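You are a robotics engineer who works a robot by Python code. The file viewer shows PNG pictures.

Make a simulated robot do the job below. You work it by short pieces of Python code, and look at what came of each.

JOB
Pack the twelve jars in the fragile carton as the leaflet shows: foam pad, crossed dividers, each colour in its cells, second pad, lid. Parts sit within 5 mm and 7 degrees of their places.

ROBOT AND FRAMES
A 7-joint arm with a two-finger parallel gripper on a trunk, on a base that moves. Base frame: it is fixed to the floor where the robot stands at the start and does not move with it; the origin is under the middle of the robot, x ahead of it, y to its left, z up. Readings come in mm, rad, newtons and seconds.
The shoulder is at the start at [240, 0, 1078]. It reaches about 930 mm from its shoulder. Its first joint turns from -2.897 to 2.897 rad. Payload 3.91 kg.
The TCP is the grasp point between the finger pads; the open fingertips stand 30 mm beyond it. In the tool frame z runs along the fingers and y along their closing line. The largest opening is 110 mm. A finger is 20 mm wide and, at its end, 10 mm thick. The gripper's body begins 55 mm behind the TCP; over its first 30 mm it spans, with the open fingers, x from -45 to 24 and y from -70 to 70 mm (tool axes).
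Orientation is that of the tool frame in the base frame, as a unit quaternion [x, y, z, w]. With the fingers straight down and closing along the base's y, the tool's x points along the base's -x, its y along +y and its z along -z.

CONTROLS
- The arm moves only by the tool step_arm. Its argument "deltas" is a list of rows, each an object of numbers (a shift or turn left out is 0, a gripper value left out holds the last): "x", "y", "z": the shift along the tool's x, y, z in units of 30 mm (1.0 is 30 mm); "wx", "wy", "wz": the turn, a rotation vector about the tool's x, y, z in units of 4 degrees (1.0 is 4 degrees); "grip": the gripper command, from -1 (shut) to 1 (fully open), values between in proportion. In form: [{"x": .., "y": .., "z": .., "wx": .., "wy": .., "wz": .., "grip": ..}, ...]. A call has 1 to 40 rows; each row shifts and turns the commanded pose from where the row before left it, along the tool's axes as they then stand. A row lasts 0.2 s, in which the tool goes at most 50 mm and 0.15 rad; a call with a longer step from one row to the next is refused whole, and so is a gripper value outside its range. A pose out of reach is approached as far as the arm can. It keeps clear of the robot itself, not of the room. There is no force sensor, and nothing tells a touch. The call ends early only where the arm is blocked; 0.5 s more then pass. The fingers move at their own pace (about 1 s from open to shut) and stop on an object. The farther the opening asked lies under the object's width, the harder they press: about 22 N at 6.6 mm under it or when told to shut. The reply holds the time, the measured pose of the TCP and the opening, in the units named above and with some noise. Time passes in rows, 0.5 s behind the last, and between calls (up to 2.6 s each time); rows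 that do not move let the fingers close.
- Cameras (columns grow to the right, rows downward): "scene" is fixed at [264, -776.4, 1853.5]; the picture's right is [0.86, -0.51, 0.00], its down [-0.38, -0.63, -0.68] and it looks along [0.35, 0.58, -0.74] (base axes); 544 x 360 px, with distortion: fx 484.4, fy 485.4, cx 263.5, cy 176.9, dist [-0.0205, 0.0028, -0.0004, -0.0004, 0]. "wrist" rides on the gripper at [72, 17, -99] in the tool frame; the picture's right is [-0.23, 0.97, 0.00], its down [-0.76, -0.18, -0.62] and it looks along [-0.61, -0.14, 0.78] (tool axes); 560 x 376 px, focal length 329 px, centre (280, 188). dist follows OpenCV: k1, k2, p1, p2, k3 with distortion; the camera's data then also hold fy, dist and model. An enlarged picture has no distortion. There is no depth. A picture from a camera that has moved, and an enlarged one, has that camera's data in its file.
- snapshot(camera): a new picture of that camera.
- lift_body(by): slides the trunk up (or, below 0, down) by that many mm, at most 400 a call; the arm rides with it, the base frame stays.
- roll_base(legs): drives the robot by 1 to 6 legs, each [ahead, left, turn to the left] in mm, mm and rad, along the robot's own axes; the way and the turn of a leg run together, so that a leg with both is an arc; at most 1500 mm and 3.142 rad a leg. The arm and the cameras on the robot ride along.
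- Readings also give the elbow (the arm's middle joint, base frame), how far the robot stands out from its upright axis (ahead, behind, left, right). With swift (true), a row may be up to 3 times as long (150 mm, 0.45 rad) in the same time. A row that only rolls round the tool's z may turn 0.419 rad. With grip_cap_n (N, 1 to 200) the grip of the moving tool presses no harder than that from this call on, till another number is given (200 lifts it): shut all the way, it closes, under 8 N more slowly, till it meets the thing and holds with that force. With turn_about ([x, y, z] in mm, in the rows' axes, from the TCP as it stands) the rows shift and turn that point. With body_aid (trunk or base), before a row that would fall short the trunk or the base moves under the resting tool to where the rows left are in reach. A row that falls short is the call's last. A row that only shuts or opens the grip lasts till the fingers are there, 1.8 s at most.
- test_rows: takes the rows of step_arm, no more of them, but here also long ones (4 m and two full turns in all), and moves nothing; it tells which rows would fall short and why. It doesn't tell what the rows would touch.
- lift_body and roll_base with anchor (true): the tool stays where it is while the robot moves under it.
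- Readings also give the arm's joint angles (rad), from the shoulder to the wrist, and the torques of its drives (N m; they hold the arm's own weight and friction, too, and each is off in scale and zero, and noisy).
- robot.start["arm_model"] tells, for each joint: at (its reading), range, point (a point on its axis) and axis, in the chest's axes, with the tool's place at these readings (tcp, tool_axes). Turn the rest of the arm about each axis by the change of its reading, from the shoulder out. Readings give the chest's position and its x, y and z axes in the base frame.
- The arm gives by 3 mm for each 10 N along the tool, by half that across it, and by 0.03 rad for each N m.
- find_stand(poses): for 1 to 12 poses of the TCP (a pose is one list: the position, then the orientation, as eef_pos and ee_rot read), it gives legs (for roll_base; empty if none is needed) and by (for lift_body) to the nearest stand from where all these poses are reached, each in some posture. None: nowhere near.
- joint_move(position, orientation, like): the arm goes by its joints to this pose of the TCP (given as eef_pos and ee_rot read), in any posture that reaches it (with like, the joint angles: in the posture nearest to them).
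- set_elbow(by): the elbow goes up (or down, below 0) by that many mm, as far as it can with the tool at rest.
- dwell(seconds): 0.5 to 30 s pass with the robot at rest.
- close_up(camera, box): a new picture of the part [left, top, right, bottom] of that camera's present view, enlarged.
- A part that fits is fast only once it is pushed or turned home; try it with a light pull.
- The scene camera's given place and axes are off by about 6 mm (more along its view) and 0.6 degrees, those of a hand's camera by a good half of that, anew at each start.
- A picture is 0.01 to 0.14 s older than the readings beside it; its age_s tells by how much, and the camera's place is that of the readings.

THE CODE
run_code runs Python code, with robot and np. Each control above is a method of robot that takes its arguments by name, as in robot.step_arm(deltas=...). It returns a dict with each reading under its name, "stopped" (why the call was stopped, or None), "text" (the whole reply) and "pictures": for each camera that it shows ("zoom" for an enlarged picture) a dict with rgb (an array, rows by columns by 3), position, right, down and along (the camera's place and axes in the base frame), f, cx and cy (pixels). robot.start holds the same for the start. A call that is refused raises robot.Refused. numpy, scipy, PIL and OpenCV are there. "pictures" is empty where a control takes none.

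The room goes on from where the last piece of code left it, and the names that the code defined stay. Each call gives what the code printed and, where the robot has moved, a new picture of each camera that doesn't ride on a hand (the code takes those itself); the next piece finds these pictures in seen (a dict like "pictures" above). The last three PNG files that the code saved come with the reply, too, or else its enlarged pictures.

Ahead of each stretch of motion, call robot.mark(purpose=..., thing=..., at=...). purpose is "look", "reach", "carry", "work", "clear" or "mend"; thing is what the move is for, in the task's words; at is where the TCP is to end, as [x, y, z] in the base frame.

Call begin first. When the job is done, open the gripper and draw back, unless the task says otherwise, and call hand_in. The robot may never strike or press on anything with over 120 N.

Request:
begin()

```text
The code runs in /workdir/runs/start0.
t: 0.0
eef_pos: [441.7, 229.8, 1095.4]
ee_rot: [-0.001, 1.0, 0.0, 0.0]
gripper_width: 109.9
joint angles: [-1.943, 1.682, 0.923, 2.238, 1.047, 1.984, 2.695]
joint torques: [-0.65, 12.04, -6.09, -3.16, 0.0, 0.26, 0.0]
elbow: [137.3, 339.7, 1137.6]
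trunk travel left (down, up): [-593.0, 89.0]
robot x, y, heading: [2.3, 1.2, -0.002]
stands out: [490.0, 340.0, 414.0, 340.0]
chest position: [140.3, 0.4, 1077.3]
chest axes: [[1.0, 0.0, 0.0], [0.0, 1.0, 0.0], [0.0, 0.0, 1.0]]
at 0 s; pictures: scene
```

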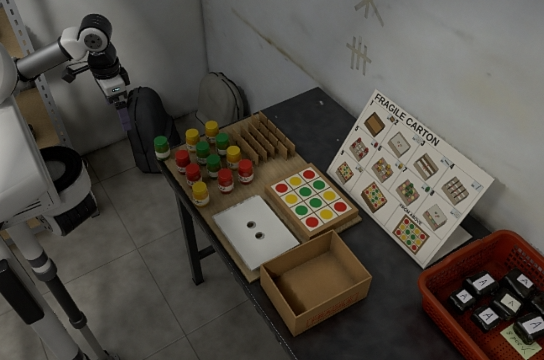

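```python
print(robot.start.keys())
print(robot.start['arm_model'])
import PIL.Image as I
r=robot.close_up(camera='scene',box=[320,80,500,275])
print(r['text'])
z=r['pictures']['zoom']; print(z['rgb'].shape)
I.fromarray(z['rgb']).save('leaf.png')
r=robot.close_up(camera='scene',box=[140,100,310,220]); I.fromarray(r['pictures']['zoom']['rgb']).save('jars.png')
r=robot.close_up(camera='scene',box=[195,150,385,345]); I.fromarray(r['pictures']['zoom']['rgb']).save('box.png')
```

```text
dict_keys(['stopped', 'text', 't', 'eef_pos', 'ee_rot', 'gripper_width', 'joint angles', 'joint torques', 'elbow', 'trunk travel left (down, up)', 'robot x, y, heading', 'stands out', 'chest position', 'chest axes', 'pictures', 'arm_model'])
{'at': [-1.94185, 1.68197, 0.92258, 2.23751, 1.04632, 1.98514, 2.69479], 'range': [[-2.86234, 2.86234], [-1.15192, 2.16421], [-2.56563, 2.56563], [0.03491, 2.56563], [-2.86234, 2.86234], [-2.00713, 2.00713], [-3.00197, 3.00197]], 'point': [[100.0, 0.0, 100.0], [100.0, 0.0, 0.0], [61.1, 100.0, 12.0], [-2.7, 341.4, 61.1], [99.2, 326.6, 123.7], [301.3, 229.9, 222.3], [301.4, 229.9, 152.3]], 'axis': [[0.0, 0.0, -1.0], [0.9319, 0.3627, 0.0], [-0.3604, 0.9262, 0.111], [0.5306, 0.3014, -0.7923], [0.8258, -0.3947, 0.4029], [0.4312, 0.9022, 0.0], [0.0003, -0.0001, -1.0]], 'slides': [False, False, False, False, False, False, False], 'tcp': [301.4, 229.9, 17.3], 'tool_axes': [[-1.0, -0.0009, -0.0003], [-0.0009, 1.0, -0.0001], [0.0003, -0.0001, -1.0]]}
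1.83 times; it has an f, cx and cy of its own
(358, 544, 3)
at 0 s; pictures: leaf.png, jars.png, box.png
```

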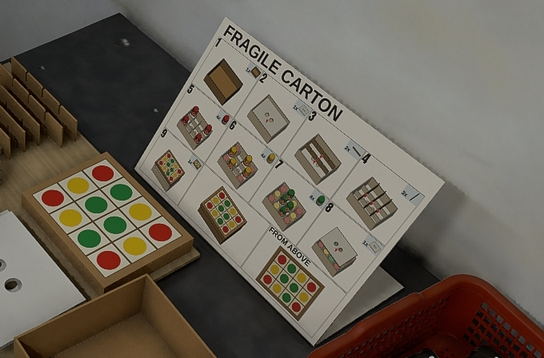

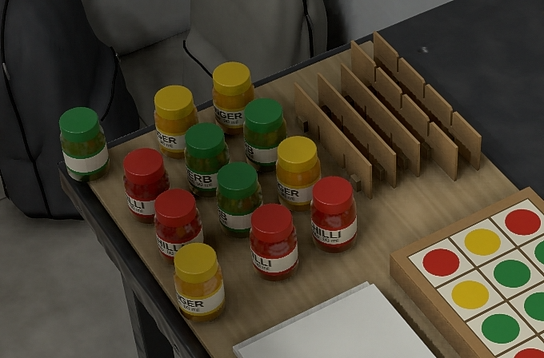

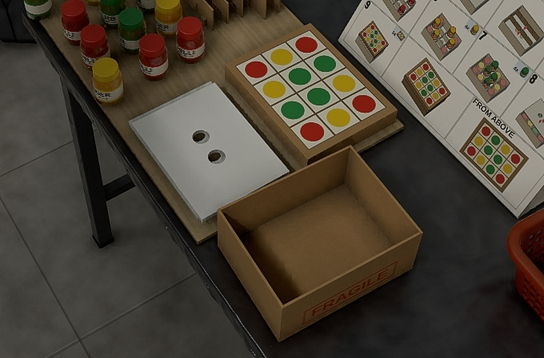

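```python
def cu(box,name,cam='scene',scale=2):
    r=robot.close_up(camera=cam,box=box); z=r['pictures']['zoom']
    im=I.fromarray(z['rgb']); 
    im.resize((int(im.width*scale),int(im.height*scale)),I.LANCZOS).save(name)
    print(name,r['text'],{k:v for k,v in z.items() if k!='rgb'})
    return z
cu([345,90,435,165],'a.png');cu([390,130,490,210],'b.png');cu([330,150,440,260],'c.png')
```

```text
a.png 4.77 times; it has an f, cx and cy of its own {'position': array([ 264. , -776.4, 1853.5]), 'right': array([ 0.8574, -0.5146,  0.    ]), 'down': array([-0.3795, -0.6323, -0.6754]), 'along': array([ 0.3476,  0.5791, -0.7375]), 'f': 2311.0, 'cx': -333.4, 'cy': 414.9, 'age_s': 0.061}
b.png 4.47 times; it has an f, cx and cy of its own {'position': array([ 264. , -776.4, 1853.5]), 'right': array([ 0.8574, -0.5146,  0.    ]), 'down': array([-0.3795, -0.6323, -0.6754]), 'along': array([ 0.3476,  0.5791, -0.7375]), 'f': 2163.1, 'cx': -519.4, 'cy': 209.7, 'age_s': 0.061}
c.png 3.25 times; it has an f, cx and cy of its own {'position': array([ 264. , -776.4, 1853.5]), 'right': array([ 0.8574, -0.5146,  0.    ]), 'down': array([-0.3795, -0.6323, -0.6754]), 'along': array([ 0.3476,  0.5791, -0.7375]), 'f': 1576.0, 'cx': -124.6, 'cy': 87.3, 'age_s': 0.061}
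at 0 s; pictures: a.png, b.png, c.png
```

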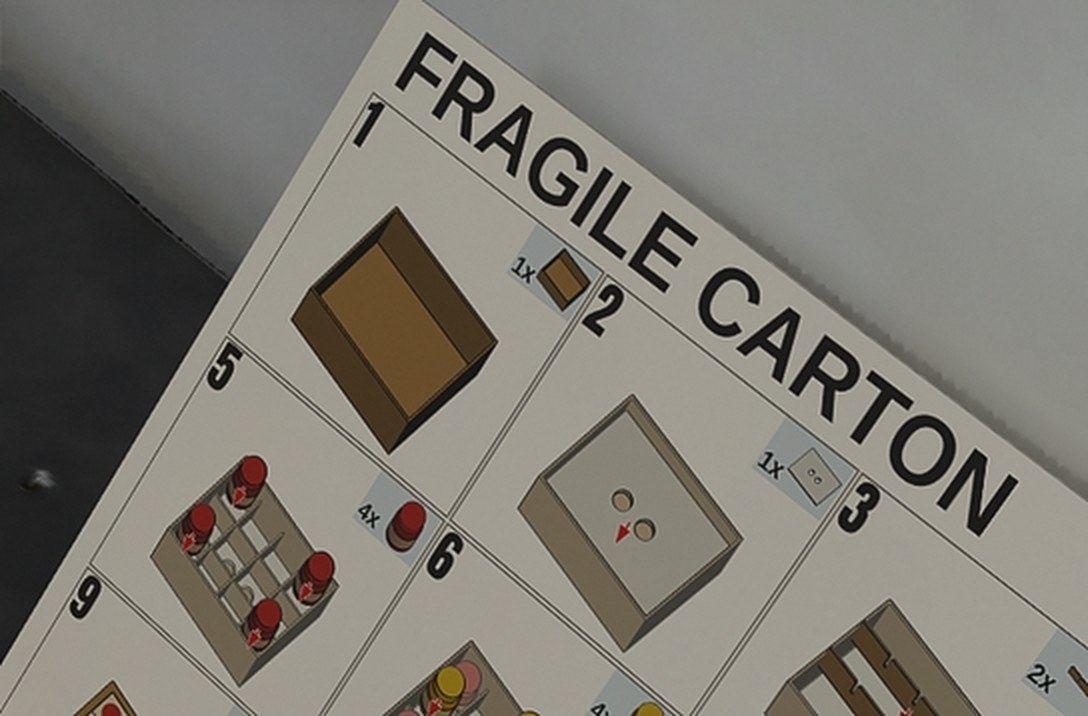

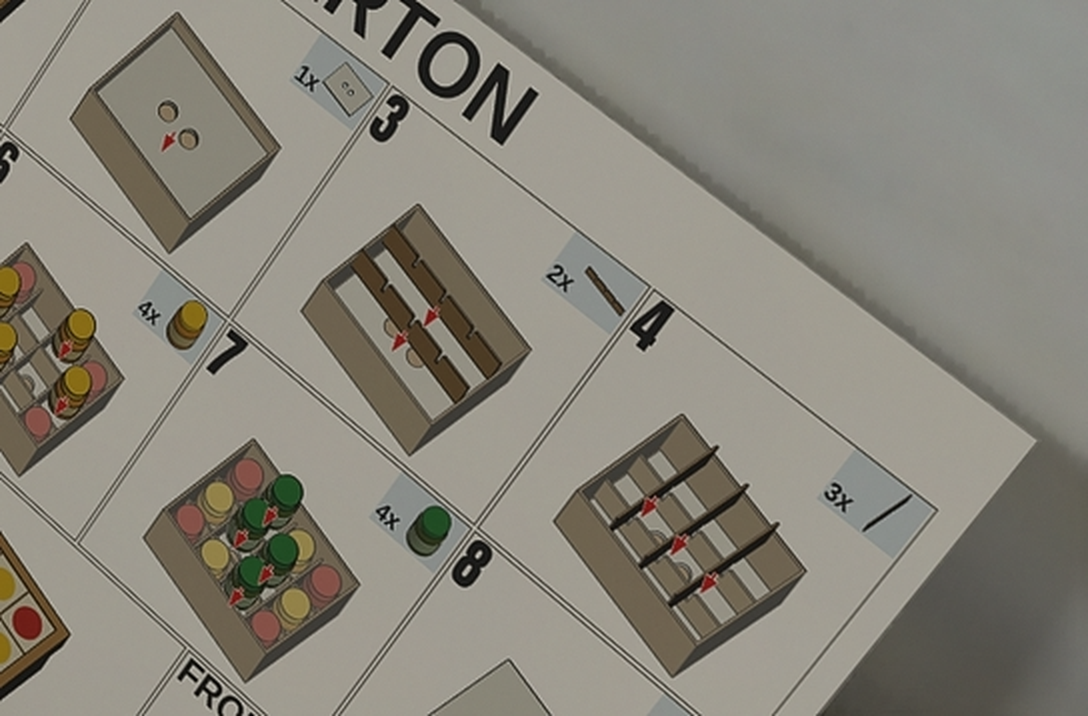

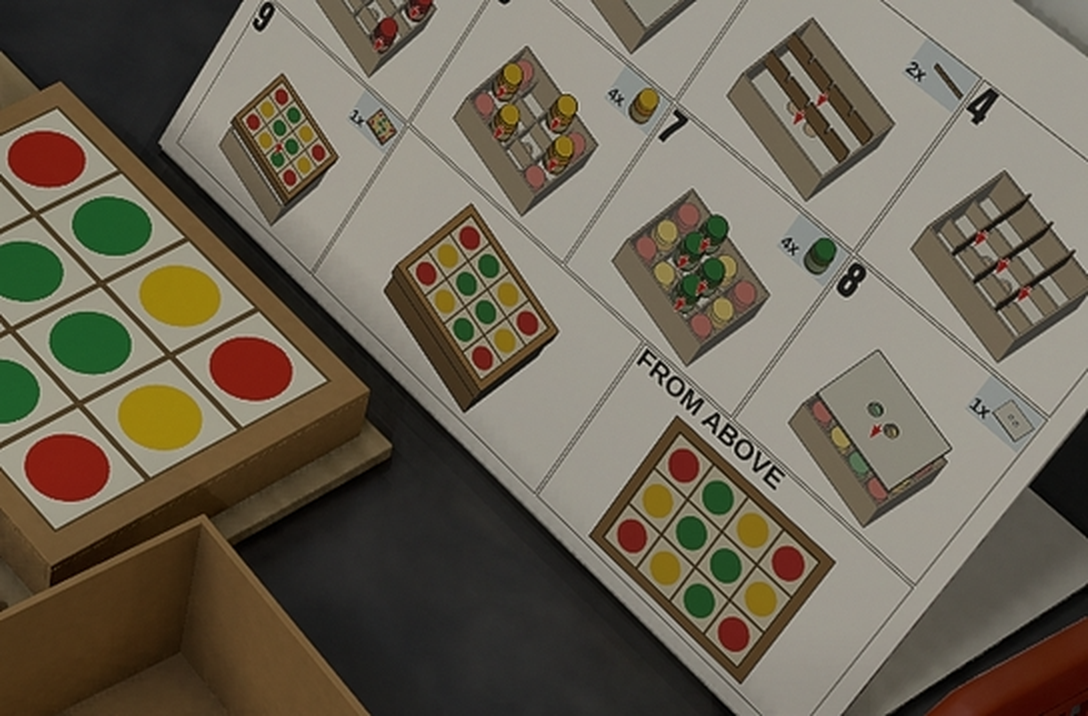

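```python
cu([260,155,368,240],'a.png');cu([205,185,305,285],'b.png');cu([220,105,305,175],'c.png')
```

```text
a.png 4.22 times; it has an f, cx and cy of its own {'position': array([ 264. , -776.4, 1853.5]), 'right': array([ 0.8574, -0.5146,  0.    ]), 'down': array([-0.3795, -0.6323, -0.6754]), 'along': array([ 0.3476,  0.5791, -0.7375]), 'f': 2043.0, 'cx': 58.6, 'cy': 92.2, 'age_s': 0.061}
b.png 3.59 times; it has an f, cx and cy of its own {'position': array([ 264. , -776.4, 1853.5]), 'right': array([ 0.8574, -0.5146,  0.    ]), 'down': array([-0.3795, -0.6323, -0.6754]), 'along': array([ 0.3476,  0.5791, -0.7375]), 'f': 1736.6, 'cx': 302.2, 'cy': -29.1, 'age_s': 0.061}
c.png 5.13 times; it has an f, cx and cy of its own {'position': array([ 264. , -776.4, 1853.5]), 'right': array([ 0.8574, -0.5146,  0.    ]), 'down': array([-0.3795, -0.6323, -0.6754]), 'along': array([ 0.3476,  0.5791, -0.7375]), 'f': 2483.6, 'cx': 277.1, 'cy': 367.8, 'age_s': 0.061}
at 0 s; pictures: a.png, b.png, c.png
```

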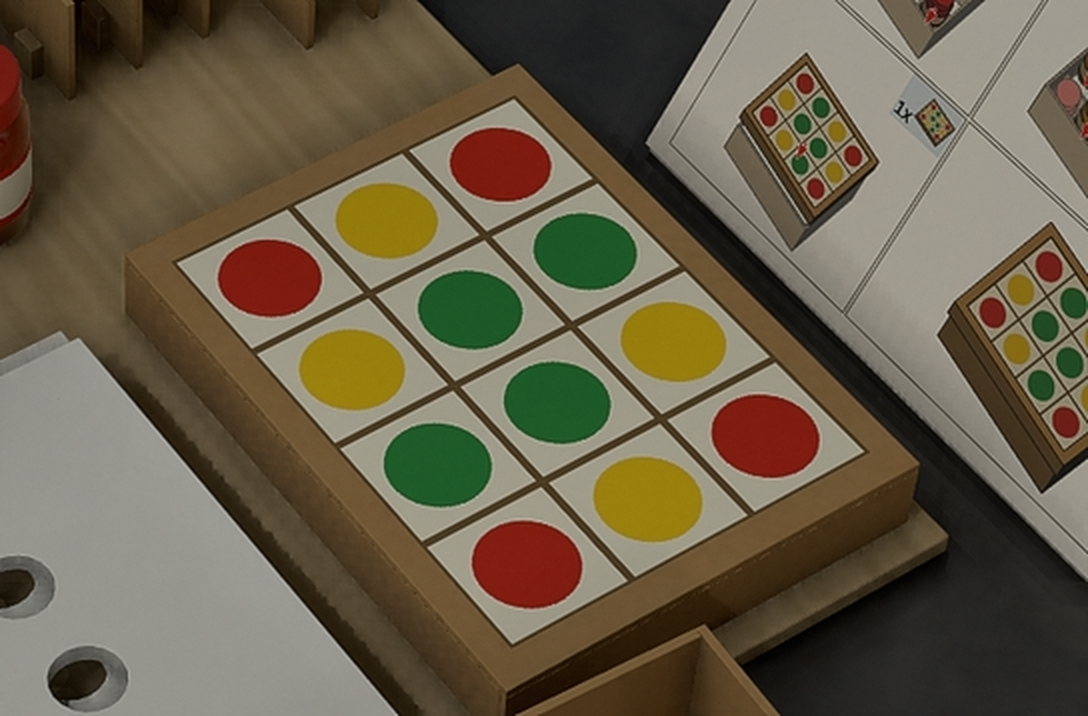

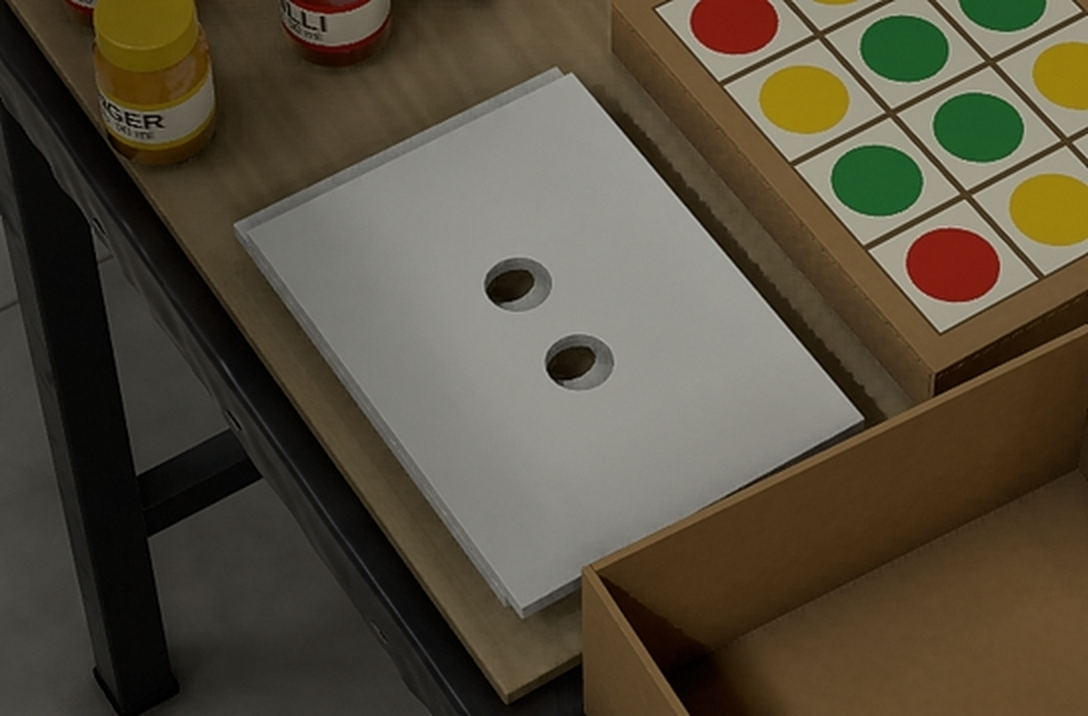

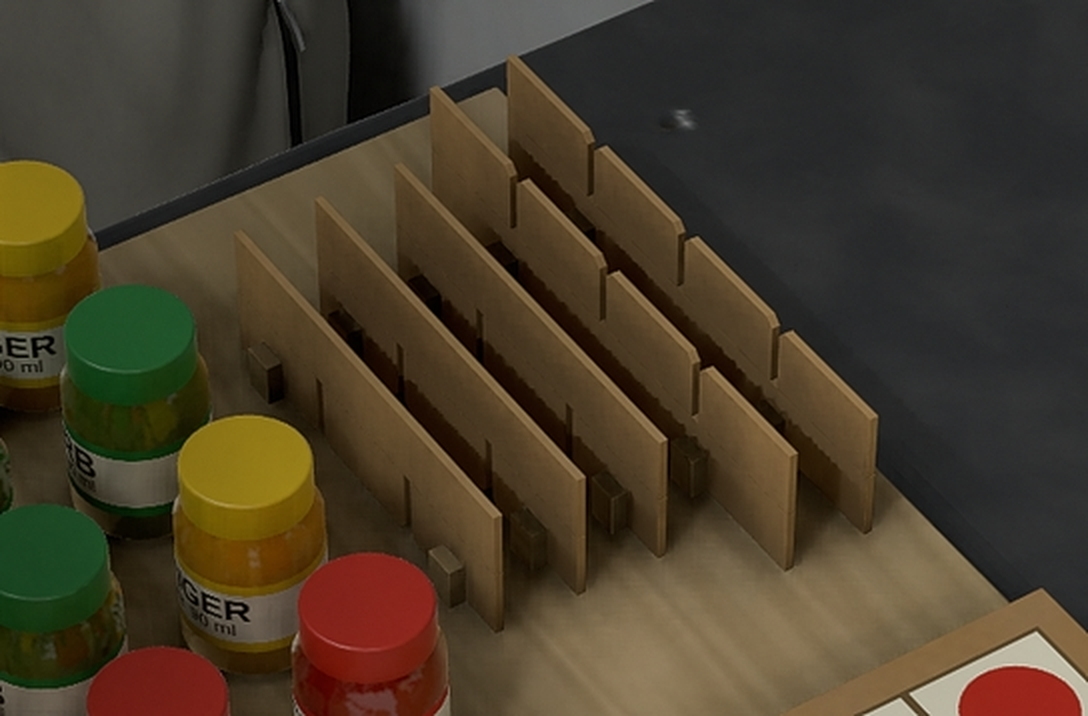

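```python
r=robot.snapshot(camera='wrist'); w0=r['pictures']['wrist']; print({k:v for k,v in w0.items() if k!='rgb'})
I.fromarray(w0['rgb']).resize((1120,752),I.LANCZOS).save('a.png')
zb=cu([250,222,385,342],'b.png')
zj=cu([145,112,262,215],'c.png')
print({k:v for k,v in robot.start['pictures']['scene'].items() if k!='rgb'})
```

```text
{'position': array([ 370.4,  246.7, 1194. ]), 'right': array([ 2.252e-01,  9.743e-01, -2.000e-04]), 'down': array([ 0.7623, -0.1761,  0.6228]), 'along': array([ 0.6067, -0.1404, -0.7824]), 'f': 329.0, 'cx': 280.0, 'cy': 188.0, 'age_s': 0.046}
b.png 2.98 times; it has an f, cx and cy of its own {'position': array([ 264. , -776.4, 1853.5]), 'right': array([ 0.8574, -0.5146,  0.    ]), 'down': array([-0.3795, -0.6323, -0.6754]), 'along': array([ 0.3476,  0.5791, -0.7375]), 'f': 1441.5, 'cx': 110.4, 'cy': -134.2, 'age_s': 0.061}
c.png 3.48 times; it has an f, cx and cy of its own {'position': array([ 264. , -776.4, 1853.5]), 'right': array([ 0.8574, -0.5146,  0.    ]), 'down': array([-0.3795, -0.6323, -0.6754]), 'along': array([ 0.3476,  0.5791, -0.7375]), 'f': 1687.0, 'cx': 481.2, 'cy': 225.7, 'age_s': 0.061}
{'position': array([ 264. , -776.4, 1853.5]), 'right': array([ 0.8574, -0.5146,  0.    ]), 'down': array([-0.3795, -0.6323, -0.6754]), 'along': array([ 0.3476,  0.5791, -0.7375]), 'f': 484.4, 'cx': 263.5, 'cy': 176.9, 'fy': 485.4, 'dist': array([-0.0205,  0.0028, -0.0004, -0.0004,  0.    ]), 'model': 'radial', 'age_s': 0.061}
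at 0 s; pictures: a.png, b.png, c.png
```

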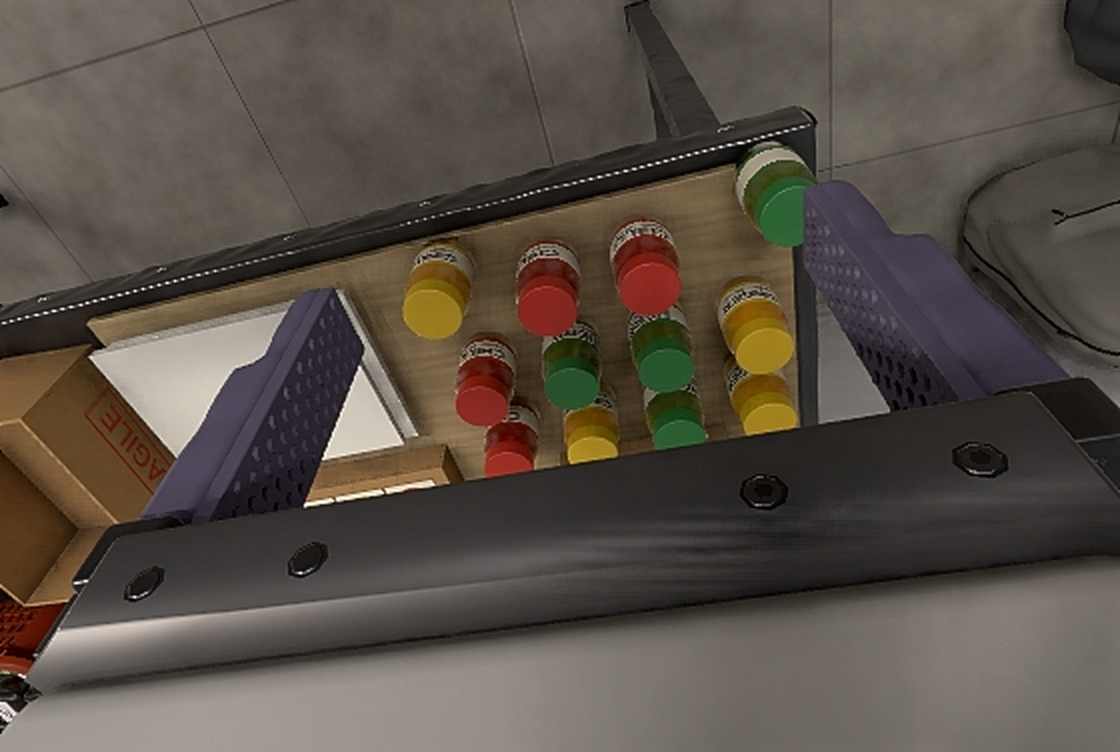

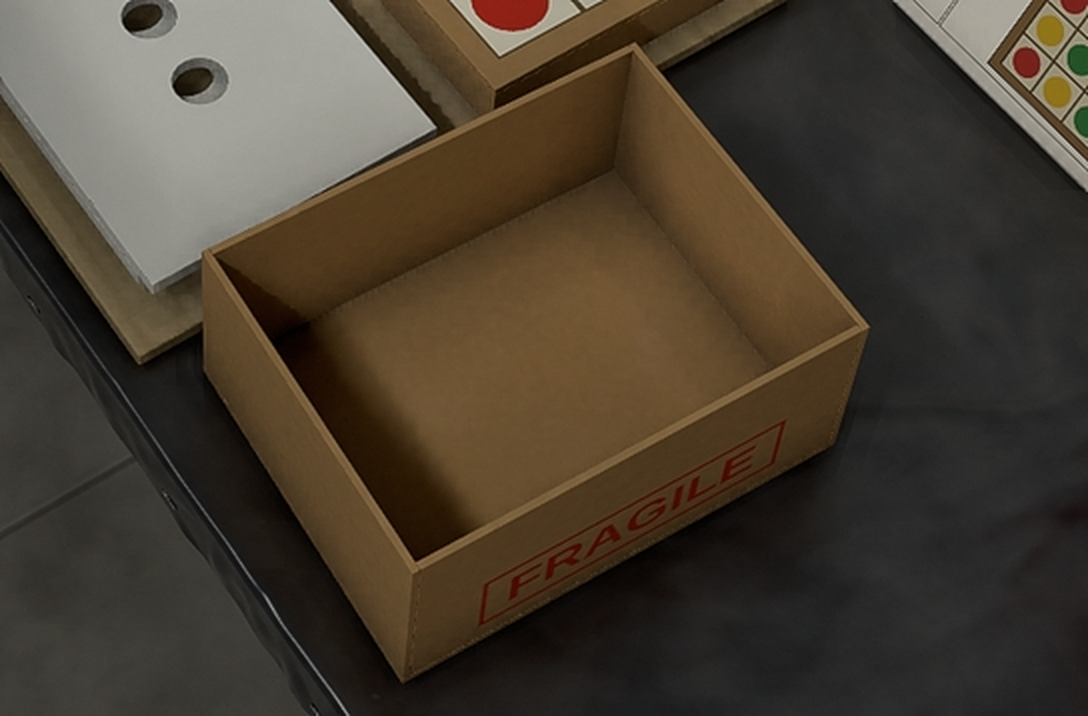

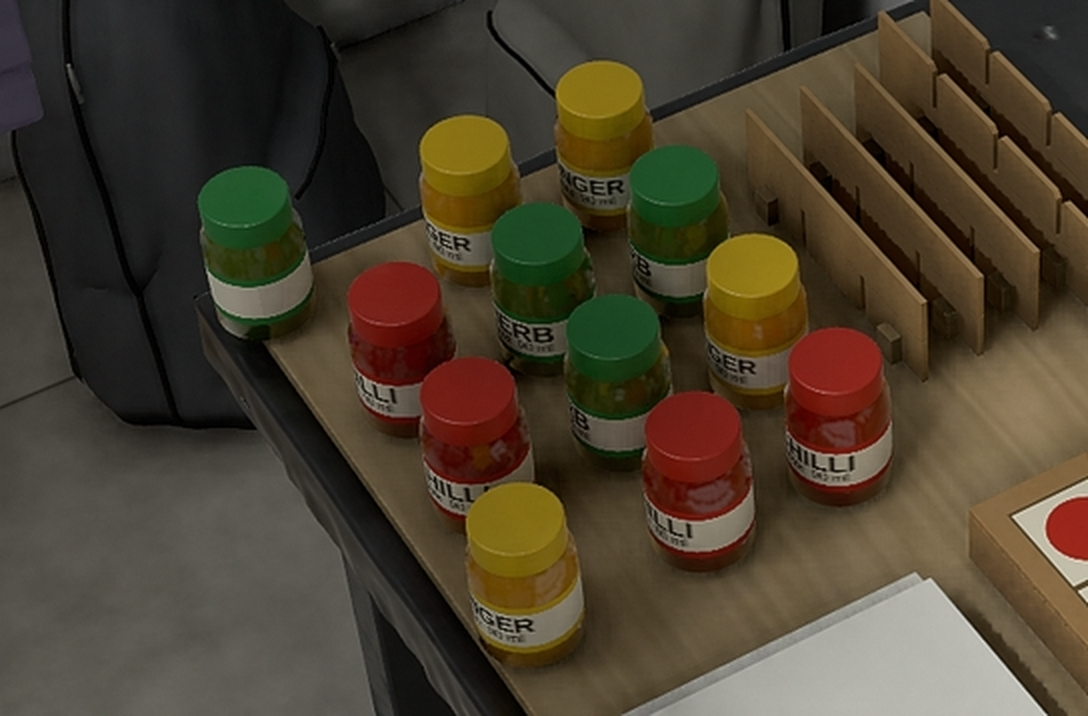

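```python
import cv2
from scipy.spatial.transform import Rotation as Rot
np.set_printoptions(precision=1,suppress=True,linewidth=150)
def ray(c,u,v,s=1):
    u=(u+0.5)/s-0.5 if s!=1 else u; v=(v+0.5)/s-0.5 if s!=1 else v
    if 'dist' in c:
        K=np.array([[c['f'],0,c['cx']],[0,c.get('fy',c['f']),c['cy']],[0,0,1]])
        x,y=cv2.undistortPoints(np.array([[[u,v]]],float),K,np.array(c['dist']))[0,0]
    else: x=(u-c['cx'])/c['f']; y=(v-c['cy'])/c['f']
    d=x*np.array(c['right'])+y*np.array(c['down'])+np.array(c['along'])
    return np.array(c['position'],float),d/np.linalg.norm(d)
def atz(c,u,v,z,s=1):
    o,d=ray(c,u,v,s); return o+d*(z-o[2])/d[2]
def tri(rays):
    A=np.zeros((3,3));b=np.zeros(3)
    for o,d in rays:
        M=np.eye(3)-np.outer(d,d);A+=M;b+=M@o
    p=np.linalg.solve(A,b)
    return p,[round(float(np.linalg.norm(np.cross(p-o,d))),1) for o,d in rays]
def proj(c,p):
    q=np.array(p,float)-c['position']; z=q@c['along']
    return np.stack([c['f']*(q@c['right'])/z+c['cx'],c['f']*(q@c['down'])/z+c['cy']],-1)
pairs={'Y1':((465,145),(765,346)),'Y2':((600,88),(770,417)),'Ga':((675,175),(678,435)),'Gb':((537,233),(666,365)),'Gc':((613,327),(573,387)),
'R1':((394,292),(649,287)),'R2':((468,388),(548,309)),'Y3':((515,516),(433,309)),'R3':((693,424),(483,403)),'G0':((244,194),(787,215))}
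for k,(a,b) in pairs.items(): print(k,*tri([ray(zj,*a,2),ray(w0,*b,2)]))
print('board corner',tri([ray(zb,140,358,2),ray(w0,87,320,2)]))
print('pad corner',tri([ray(zb,152,284,2),ray(w0,92,357,2)]))
print('box corner top',tri([ray(zb,204,251,2),ray(w0,18,421,2)]))
print('box corner bot',tri([ray(zb,205,371,2),ray(w0,88,345,2)]))
print('lid corner',tri([ray(zj,969,507,2),ray(w0,446,445,2)]))
```

```text
Y1 [662.  323.3 815.9] [6.1, 6.1]
Y2 [730.5 324.3 817.7] [5.2, 5.2]
Ga [733.2 253.9 817.8] [5.4, 5.4]
Gb [664.4 253.9 815.2] [5.4, 5.4]
Gc [667.6 184.3 815.7] [6.5, 6.5]
R1 [595.2 251.3 816.5] [6.5, 6.5]
R2 [598.2 182.7 815.2] [6.0, 6.0]
Y3 [582.8 106.7 813.8] [4.8, 4.8]
R3 [669.6 115.  815. ] [5.3, 5.3]
G0 [562.4 339.6 819.7] [6.3, 6.3]
board corner (array([ 571.6, -200.8,  740.6]), [4.1, 4.1])
pad corner (array([ 587. , -188. ,  772.8]), [5.7, 5.7])
box corner top (array([ 595.1, -218. ,  832.8]), [5.2, 5.2])
box corner bot (array([ 594.4, -219.3,  737.9]), [5.0, 5.0])
lid corner (array([761.6,  49.5, 762.9]), [2.0, 2.0])
at 0 s; pictures: none, as the robot has not moved
```

```python
def cam(box):
    return robot.close_up(camera='scene',box=box)['pictures']['zoom']
zl=cam([260,155,368,240]); zp=cam([205,185,305,285]); zd=cam([220,105,305,175])
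def poly(c,pts,z,s=2):
    P=np.array([atz(c,*p,z,s) for p in pts]); print(P); 
    d=np.roll(P,-1,0)-P; print(' len',np.linalg.norm(d,axis=1),'ang',np.degrees(np.arctan2(d[:,1],d[:,0])),'ctr',P.mean(0)); return P
def height(c,top,bot,zb_,s=2):
    b=atz(c,*bot,zb_,s); o,d=ray(c,*top,s)
    p,_=tri([(o,d),(b,np.array([0,0,1.]))]); return b,p[2]-zb_
print('box h',height(zb,(416,566),(404,681),735),height(zb,(869,326),(835,444),735),height(zb,(204,251),(205,371),735))
print('box');poly(zb,[(204,251),(637,43),(869,326),(416,568)],830)
print('lid h',height(zl,(126,254),(126,313),742),height(zl,(918,462),(914,503),742))
print('lid');poly(zl,[(126,254),(518,65),(918,462),(505,693)],768)
print('lid print');poly(zl,[(176,263),(515,97),(866,451),(512,645)],768)
print('pad');poly(zp,[(247,229),(572,73),(863,418),(522,607)],765)
print('holes');poly(zp,[(518,284),(579,362)],765); poly(zp,[(484,284),(552,284)],765)
print('div h',height(zd,(501,515),(501,630),742),height(zd,(795,455),(792,569),742))
for a,b in [((238,232),(499,515)),((320,198),(582,477)),((399,165),(664,440)),((435,88),(795,454)),((513,57),(875,414))]: poly(zd,[a,b],800)
print('jar',[atz(zj,u,516,812,2) for u in (466,565)],[atz(zj,u,600,770,2) for u in (468,584)])
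print('board',poly(zb,[(140,358),(785,0)],742), height(zb,(140,356),(141,365),735))
```

```text
box h (array([ 586.8, -382.1,  735. ]), np.float64(100.54957986599743)) (array([ 803.8, -388.7,  735. ]), np.float64(95.8384616866914)) (array([ 590.1, -219.3,  735. ]), np.float64(96.70181252847851))
box
[[ 590.6 -218.4  830. ]
 [ 807.5 -224.8  830. ]
 [ 803.5 -387.3  830. ]
 [ 588.  -380.5  830. ]]
 len [217.  162.6 215.5 162.2] ang [ -1.7 -91.4 178.2  89.1] ctr [ 697.4 -302.8  830. ]
lid h (array([758.4,  41.4, 742. ]), np.float64(31.911474101664226)) (array([ 946.5, -172. ,  742. ]), np.float64(21.899740243926544))
lid
[[ 761.    45.9  768. ]
 [ 933.6   51.3  768. ]
 [ 942.8 -173.   768. ]
 [ 768.3 -179.5  768. ]]
 len [172.7 224.5 174.5 225.6] ang [   1.8  -87.7 -177.8   91.9] ctr [851.4 -63.8 768. ]
lid print
[[ 774.    33.2  768. ]
 [ 923.3   38.4  768. ]
 [ 930.6 -160.1  768. ]
 [ 781.2 -165.   768. ]]
 len [149.4 198.6 149.5 198.3] ang [   2.   -87.9 -178.1   92.1] ctr [852.3 -63.4 768. ]
pad
[[ 576.8   19.4  765. ]
 [ 728.    22.8  765. ]
 [ 735.2 -180.7  765. ]
 [ 583.6 -185.7  765. ]]
 len [151.3 203.6 151.7 205.2] ang [   1.3  -88.  -178.1   91.9] ctr [655.9 -81.  765. ]
holes
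[[ 655.   -59.1  765. ]
 [ 656.5 -103.3  765. ]]
 len [44.2 44.2] ang [-88.1  91.9] ctr [655.8 -81.2 765. ]
[[643.7 -52.3 765. ]
 [666.4 -65.9 765. ]]
 len [26.5 26.5] ang [-31. 149.] ctr [655.  -59.1 765. ]
div h (array([796.5, 143.1, 742. ]), np.float64(50.24564038412086)) (array([888.1, 119. , 742. ]), np.float64(49.71201466236789))
[[786.  288.3 800. ]
 [792.5 136.5 800. ]]
 len [152. 152.] ang [-87.5  92.5] ctr [789.2 212.4 800. ]
[[816.2 289.1 800. ]
 [822.2 137.6 800. ]]
 len [151.7 151.7] ang [-87.7  92.3] ctr [819.2 213.3 800. ]
[[845.7 290.  800. ]
 [851.9 138.4 800. ]]
 len [151.7 151.7] ang [-87.7  92.3] ctr [848.8 214.2 800. ]
[[874.7 317.  800. ]
 [882.8 112.8 800. ]]
 len [204.4 204.4] ang [-87.7  92.3] ctr [878.7 214.9 800. ]
[[904.6 317.4 800. ]
 [913.2 114.9 800. ]]
 len [202.7 202.7] ang [-87.6  92.4] ctr [908.9 216.2 800. ]
jar [array([561.2, 115.9, 812. ]), array([596.1,  95. , 812. ])] [array([553.8, 108.9, 770. ]), array([595.4,  83.9, 770. ])]
[[ 567.  -202.7  742. ]
 [ 930.7 -193.4  742. ]]
 len [363.8 363.8] ang [   1.5 -178.5] ctr [ 748.8 -198.1  742. ]
board [[ 567.  -202.7  742. ]
 [ 930.7 -193.4  742. ]] (array([ 567.6, -202.3,  735. ]), np.float64(7.668405206711441))
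at 0 s; pictures: 014_zoom.png, 015_zoom.png, 016_zoom.png
```

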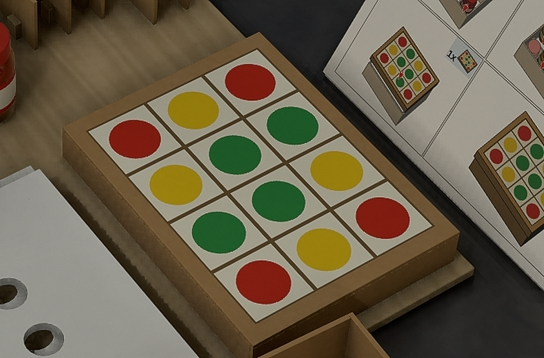

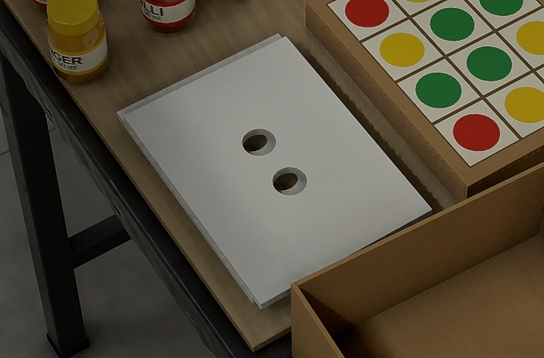

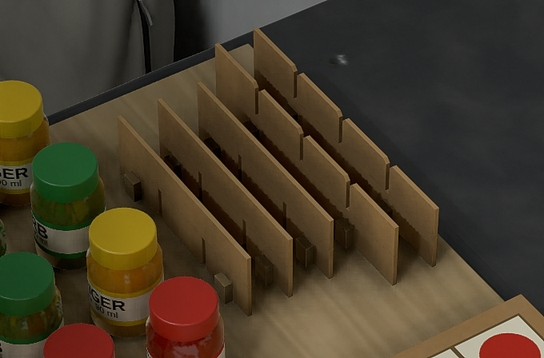

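```python
def cu2(box,name,cam='scene',scale=2,gamma=0.7):
    r=robot.close_up(camera=cam,box=box); z=r['pictures']['zoom']
    a=(255*(z['rgb']/255.)**gamma).astype(np.uint8)
    im=I.fromarray(a); im.resize((int(im.width*scale),int(im.height*scale)),I.LANCZOS).save(name)
    return z
z1=cu2([285,195,375,255],'a.png');z2=cu2([245,170,335,230],'b.png');z3=cu2([215,230,305,290],'c.png')
```

```text
at 0 s; pictures: a.png, b.png, c.png
```

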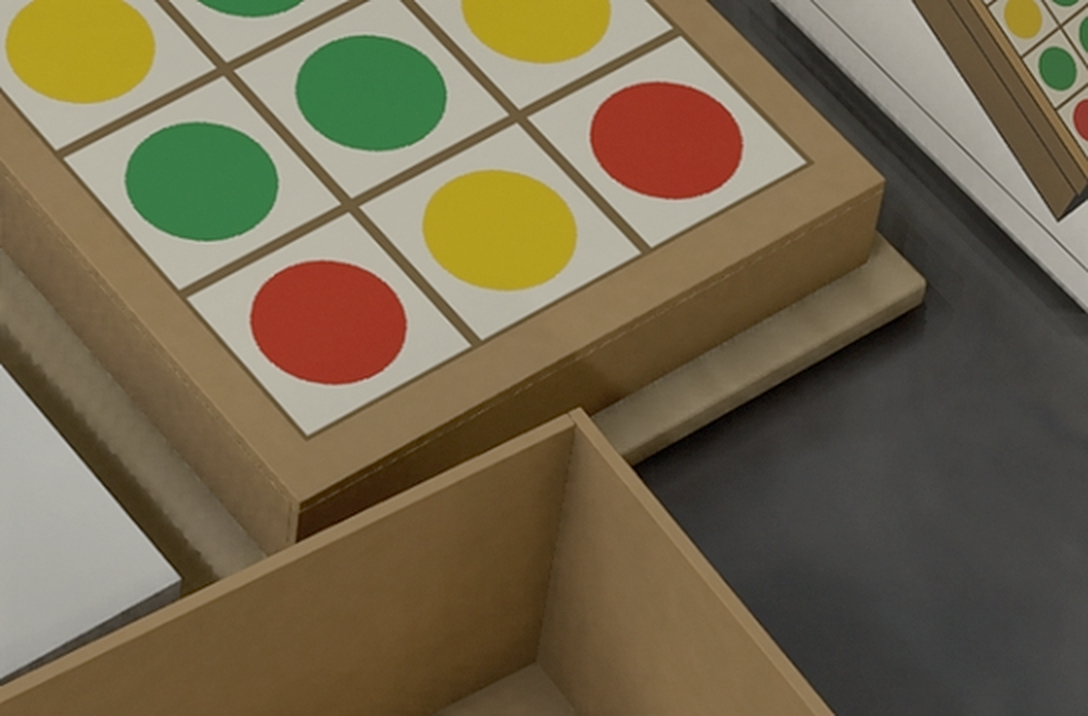

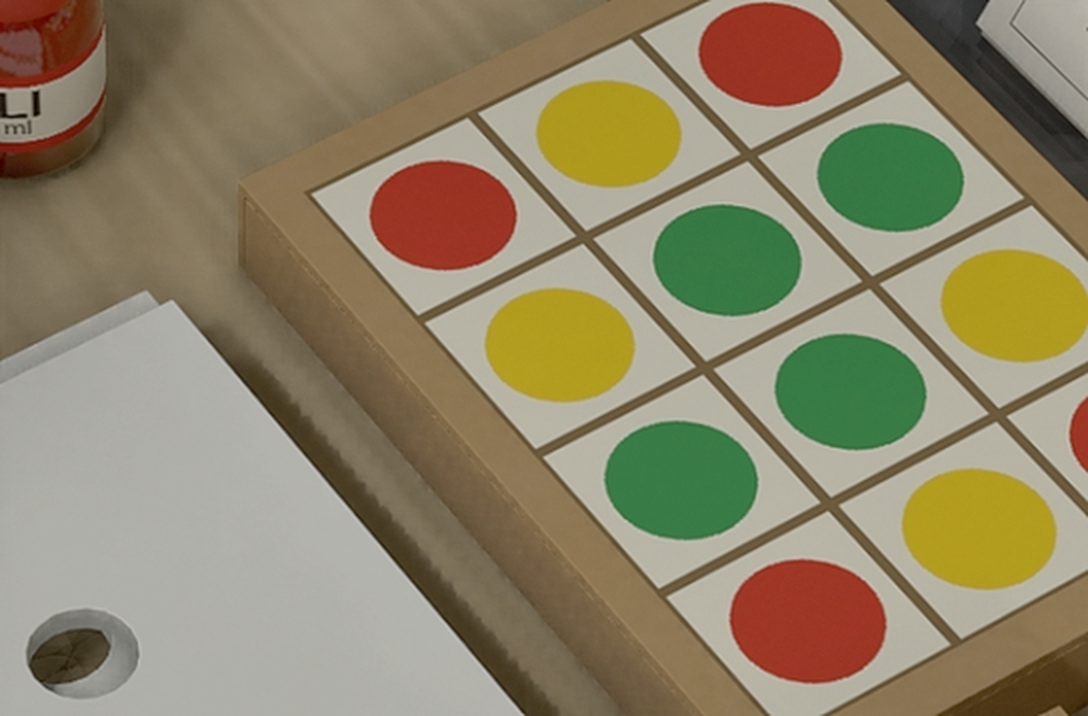

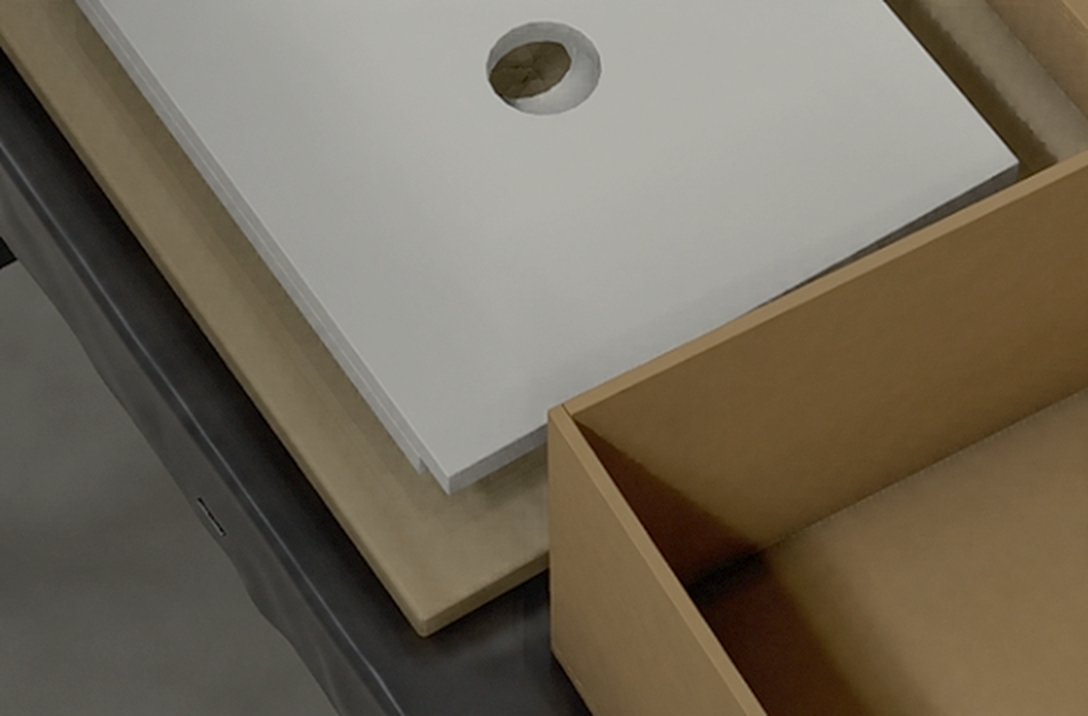

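```python
import time, pickle
print({k:robot.start[k] for k in ['eef_pos','ee_rot','gripper_width']})
t0=time.time()
def mosaic(camn,k=3,box=None):
    W,H=(560,376) if camn=='wrist' else (544,360)
    base=robot.snapshot(camera=camn); c0=base['pictures'][camn]
    if box is None: box=[0,0,W,H]
    f=c0['f']*k; cx=(c0['cx']+0.5-box[0])*k-0.5; cy=(c0['cy']+0.5-box[1])*k-0.5
    OW,OH=int((box[2]-box[0])*k),int((box[3]-box[1])*k)
    out=np.zeros((OH,OW,3),np.float32); wt=np.zeros((OH,OW),np.float32)
    tw,th=W/k,H/k
    nx=int(np.ceil((box[2]-box[0])/tw-1e-6)); ny=int(np.ceil((box[3]-box[1])/th-1e-6))
    poses=[c0]
    for j in range(ny):
        for i in range(nx):
            l=box[0]+(0 if nx==1 else i*(box[2]-box[0]-tw)/(nx-1)); t=box[1]+(0 if ny==1 else j*(box[3]-box[1]-th)/(ny-1))
            b=[max(0,int(l)-2),max(0,int(t)-2),min(W,int(l+tw)+3),min(H,int(t+th)+3)]
            z=robot.close_up(camera=camn,box=b)['pictures']['zoom']; poses.append(z)
            s=f/z['f']
            M=np.array([[s,0,cx-s*z['cx']],[0,s,cy-s*z['cy']]])
            im=cv2.warpAffine(z['rgb'].astype(np.float32),M,(OW,OH),flags=cv2.INTER_CUBIC)
            m=np.zeros(z['rgb'].shape[:2],np.float32); m[2:-2,2:-2]=1
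            m=cv2.distanceTransform(m.astype(np.uint8),cv2.DIST_L2,3)
            m=cv2.warpAffine(m,M,(OW,OH))
            out+=im*m[...,None]; wt+=m
    out=np.clip(out/np.maximum(wt,1e-6)[...,None],0,255).astype(np.uint8)
    c={kk:np.mean([p[kk] for p in poses],0) for kk in ['position','right','down','along']}
    c.update(f=f,cx=cx,cy=cy,rgb=out,cam=camn,spread=np.std([p['position'] for p in poses],0))
    return c,base
W0,b=mosaic('wrist',3,[0,40,440,310])
print(time.time()-t0,W0['spread'],b['text'],b.keys())
I.fromarray(W0['rgb']).save('a.png')
z=robot.close_up(camera='wrist',box=[100,100,200,167])['pictures']['zoom'];print({k:v for k,v in z.items() if k!='rgb'},z['rgb'].shape, repr(z['right'].tolist()))
```

```text
{'eef_pos': [441.7, 229.8, 1095.4], 'ee_rot': [-0.001, 1.0, 0.0, 0.0], 'gripper_width': 109.9}
9.969309091567993 [0. 0. 0.] taken dict_keys(['stopped', 'text', 'taken', 'pictures'])
{'position': array([ 370.4,  246.7, 1194. ]), 'right': array([ 0.2,  1. , -0. ]), 'down': array([ 0.8, -0.2,  0.6]), 'along': array([ 0.6, -0.1, -0.8]), 'f': 1842.2, 'cx': 1008.0, 'cy': 493.2, 'age_s': 0.046} (376, 560, 3) [0.2252, 0.9743, -0.0002]
at 0 s; pictures: a.png
```

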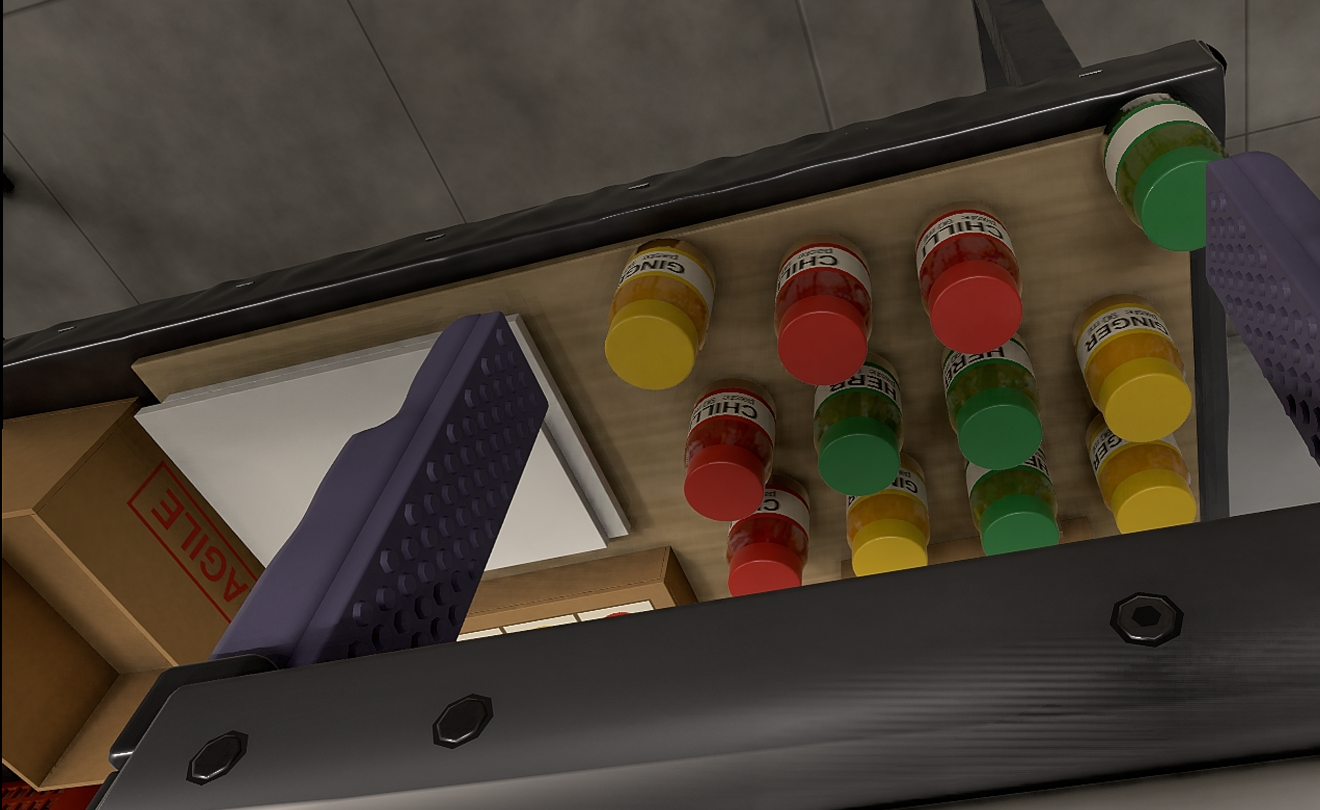

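```python
def mosaic(camn,k=3,box=None):
    W,H=(560,376) if camn=='wrist' else (544,360)
    base=robot.snapshot(camera=camn); c0=base['pictures'][camn]
    if box is None: box=[0,0,W,H]
    f=c0['f']*k; cx=(c0['cx']-box[0])*k-0.5; cy=(c0['cy']-box[1])*k-0.5
    OW,OH=int((box[2]-box[0])*k),int((box[3]-box[1])*k)
    out=np.zeros((OH,OW,3),np.float32); wt=np.zeros((OH,OW),np.float32)
    tw,th=W/k,H/k
    nx=int(np.ceil((box[2]-box[0])/tw-1e-6)); ny=int(np.ceil((box[3]-box[1])/th-1e-6))
    for j in range(ny):
        for i in range(nx):
            l=box[0]+(0 if nx==1 else i*(box[2]-box[0]-tw)/(nx-1)); t=box[1]+(0 if ny==1 else j*(box[3]-box[1]-th)/(ny-1))
            b=[max(0,int(l)-3),max(0,int(t)-3),min(W,int(l+tw)+4),min(H,int(t+th)+4)]
            z=robot.close_up(camera=camn,box=b)['pictures']['zoom']
            s=f/z['f']
            M=np.array([[s,0,cx-s*(z['cx']-0.5)],[0,s,cy-s*(z['cy']-0.5)]])
            im=cv2.warpAffine(z['rgb'].astype(np.float32),M,(OW,OH),flags=cv2.INTER_CUBIC,borderMode=cv2.BORDER_REPLICATE)
            m=np.zeros(z['rgb'].shape[:2],np.uint8); m[1:-1,1:-1]=1
            m=cv2.distanceTransform(m,cv2.DIST_L2,3)+0.01
            m=cv2.warpAffine(m,M,(OW,OH))
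            out+=im*m[...,None]; wt+=m
    out=np.clip(out/np.maximum(wt,1e-6)[...,None],0,255).astype(np.uint8)
    c={kk:np.array(c0[kk],float) for kk in ['position','right','down','along']}
    c.update(f=f,cx=cx,cy=cy,rgb=out,cam=camn)
    return c
def save(c,name,box=None,scale=1,gamma=0.8):
    a=c['rgb'] if isinstance(c,dict) else c
    if box is not None: a=a[box[1]:box[3],box[0]:box[2]]
    a=(255*(a/255.)**gamma).astype(np.uint8)
    im=I.fromarray(a)
    if scale!=1: im=im.resize((int(im.width*scale),int(im.height*scale)),I.BICUBIC)
    im.save(name)
W0=mosaic('wrist',4,[0,20,560,260])
S0=mosaic('scene',5,[50,0,400,345])
save(S0,'a.png',[0,0,600,800],1.3,0.6)
save(W0,'b.png',None,0.7)
pickle.dump((W0,S0),open('m0.pkl','wb'))
```

```text
at 0 s; pictures: a.png, b.png
```

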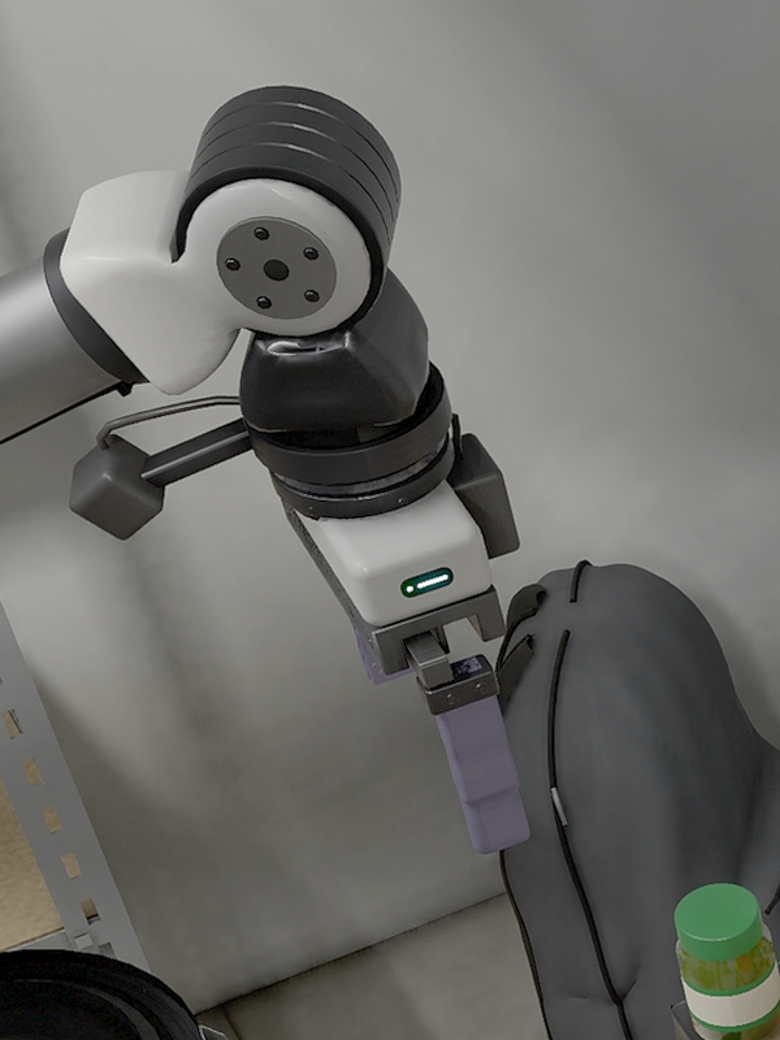

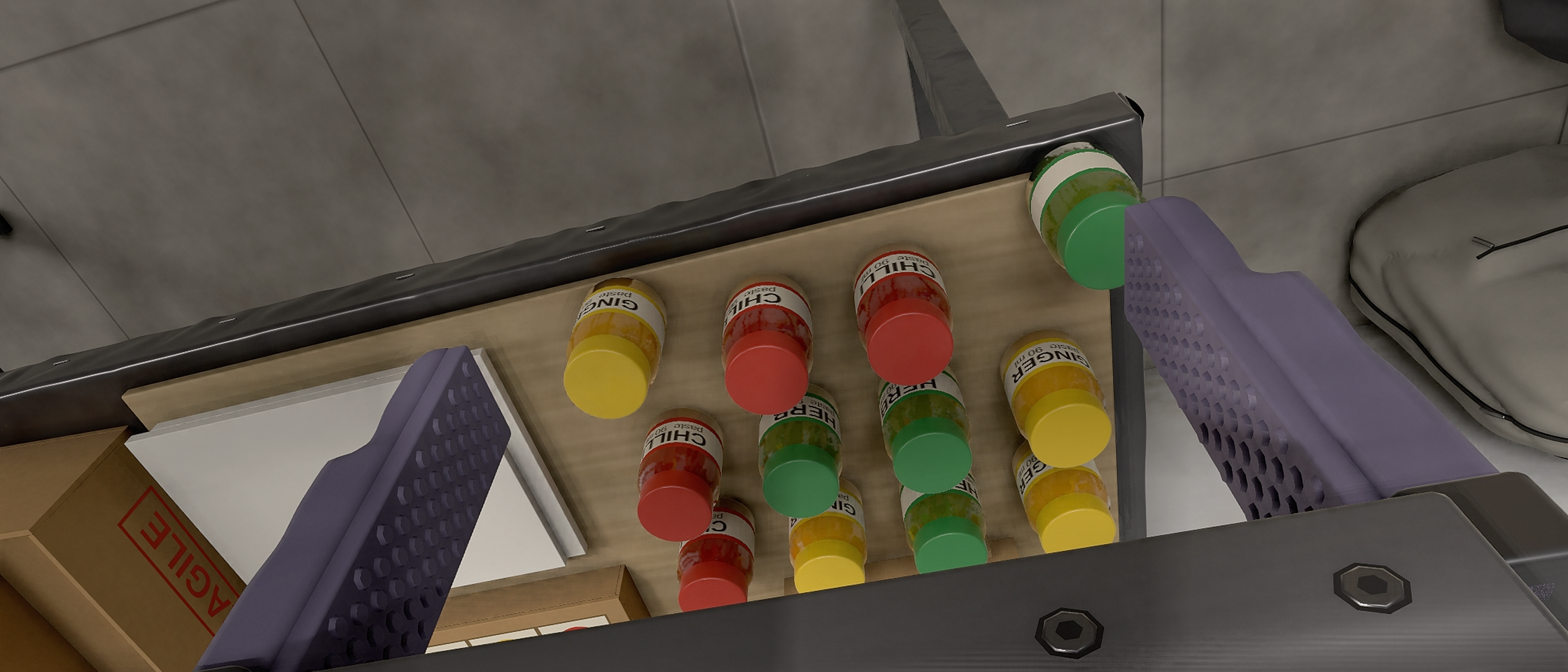

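```python
R0=Rot.from_quat(robot.start['ee_rot']).as_matrix(); P0=np.array(robot.start['eef_pos'])
camT={k:(R0.T@(W0[k]-P0) if k=='position' else R0.T@W0[k]) for k in ['position','right','down','along']}
np.set_printoptions(precision=3)
print(camT)
cT=dict(camT,f=W0['f'],cx=W0['cx'],cy=W0['cy'])
for p in [(10,55,30),(-10,55,30),(10,-55,30),(-10,-55,30)]: print(p,proj(cT,p))
save(W0,'a.png',[1560,240,2160,760],2,0.6); save(W0,'b.png',[270,460,800,960],2,0.6)
```

```text
{'position': array([ 71.266,  17.043, -98.6  ]), 'right': array([-0.227,  0.974,  0.   ]), 'down': array([-0.762, -0.178, -0.623]), 'along': array([-0.606, -0.142,  0.782])}
(10, 55, 30) [1625.516  272.381]
(-10, 55, 30) [1624.418  444.638]
(10, -55, 30) [619.535 488.166]
(-10, -55, 30) [694.752 627.317]
at 0 s; pictures: a.png, b.png
```

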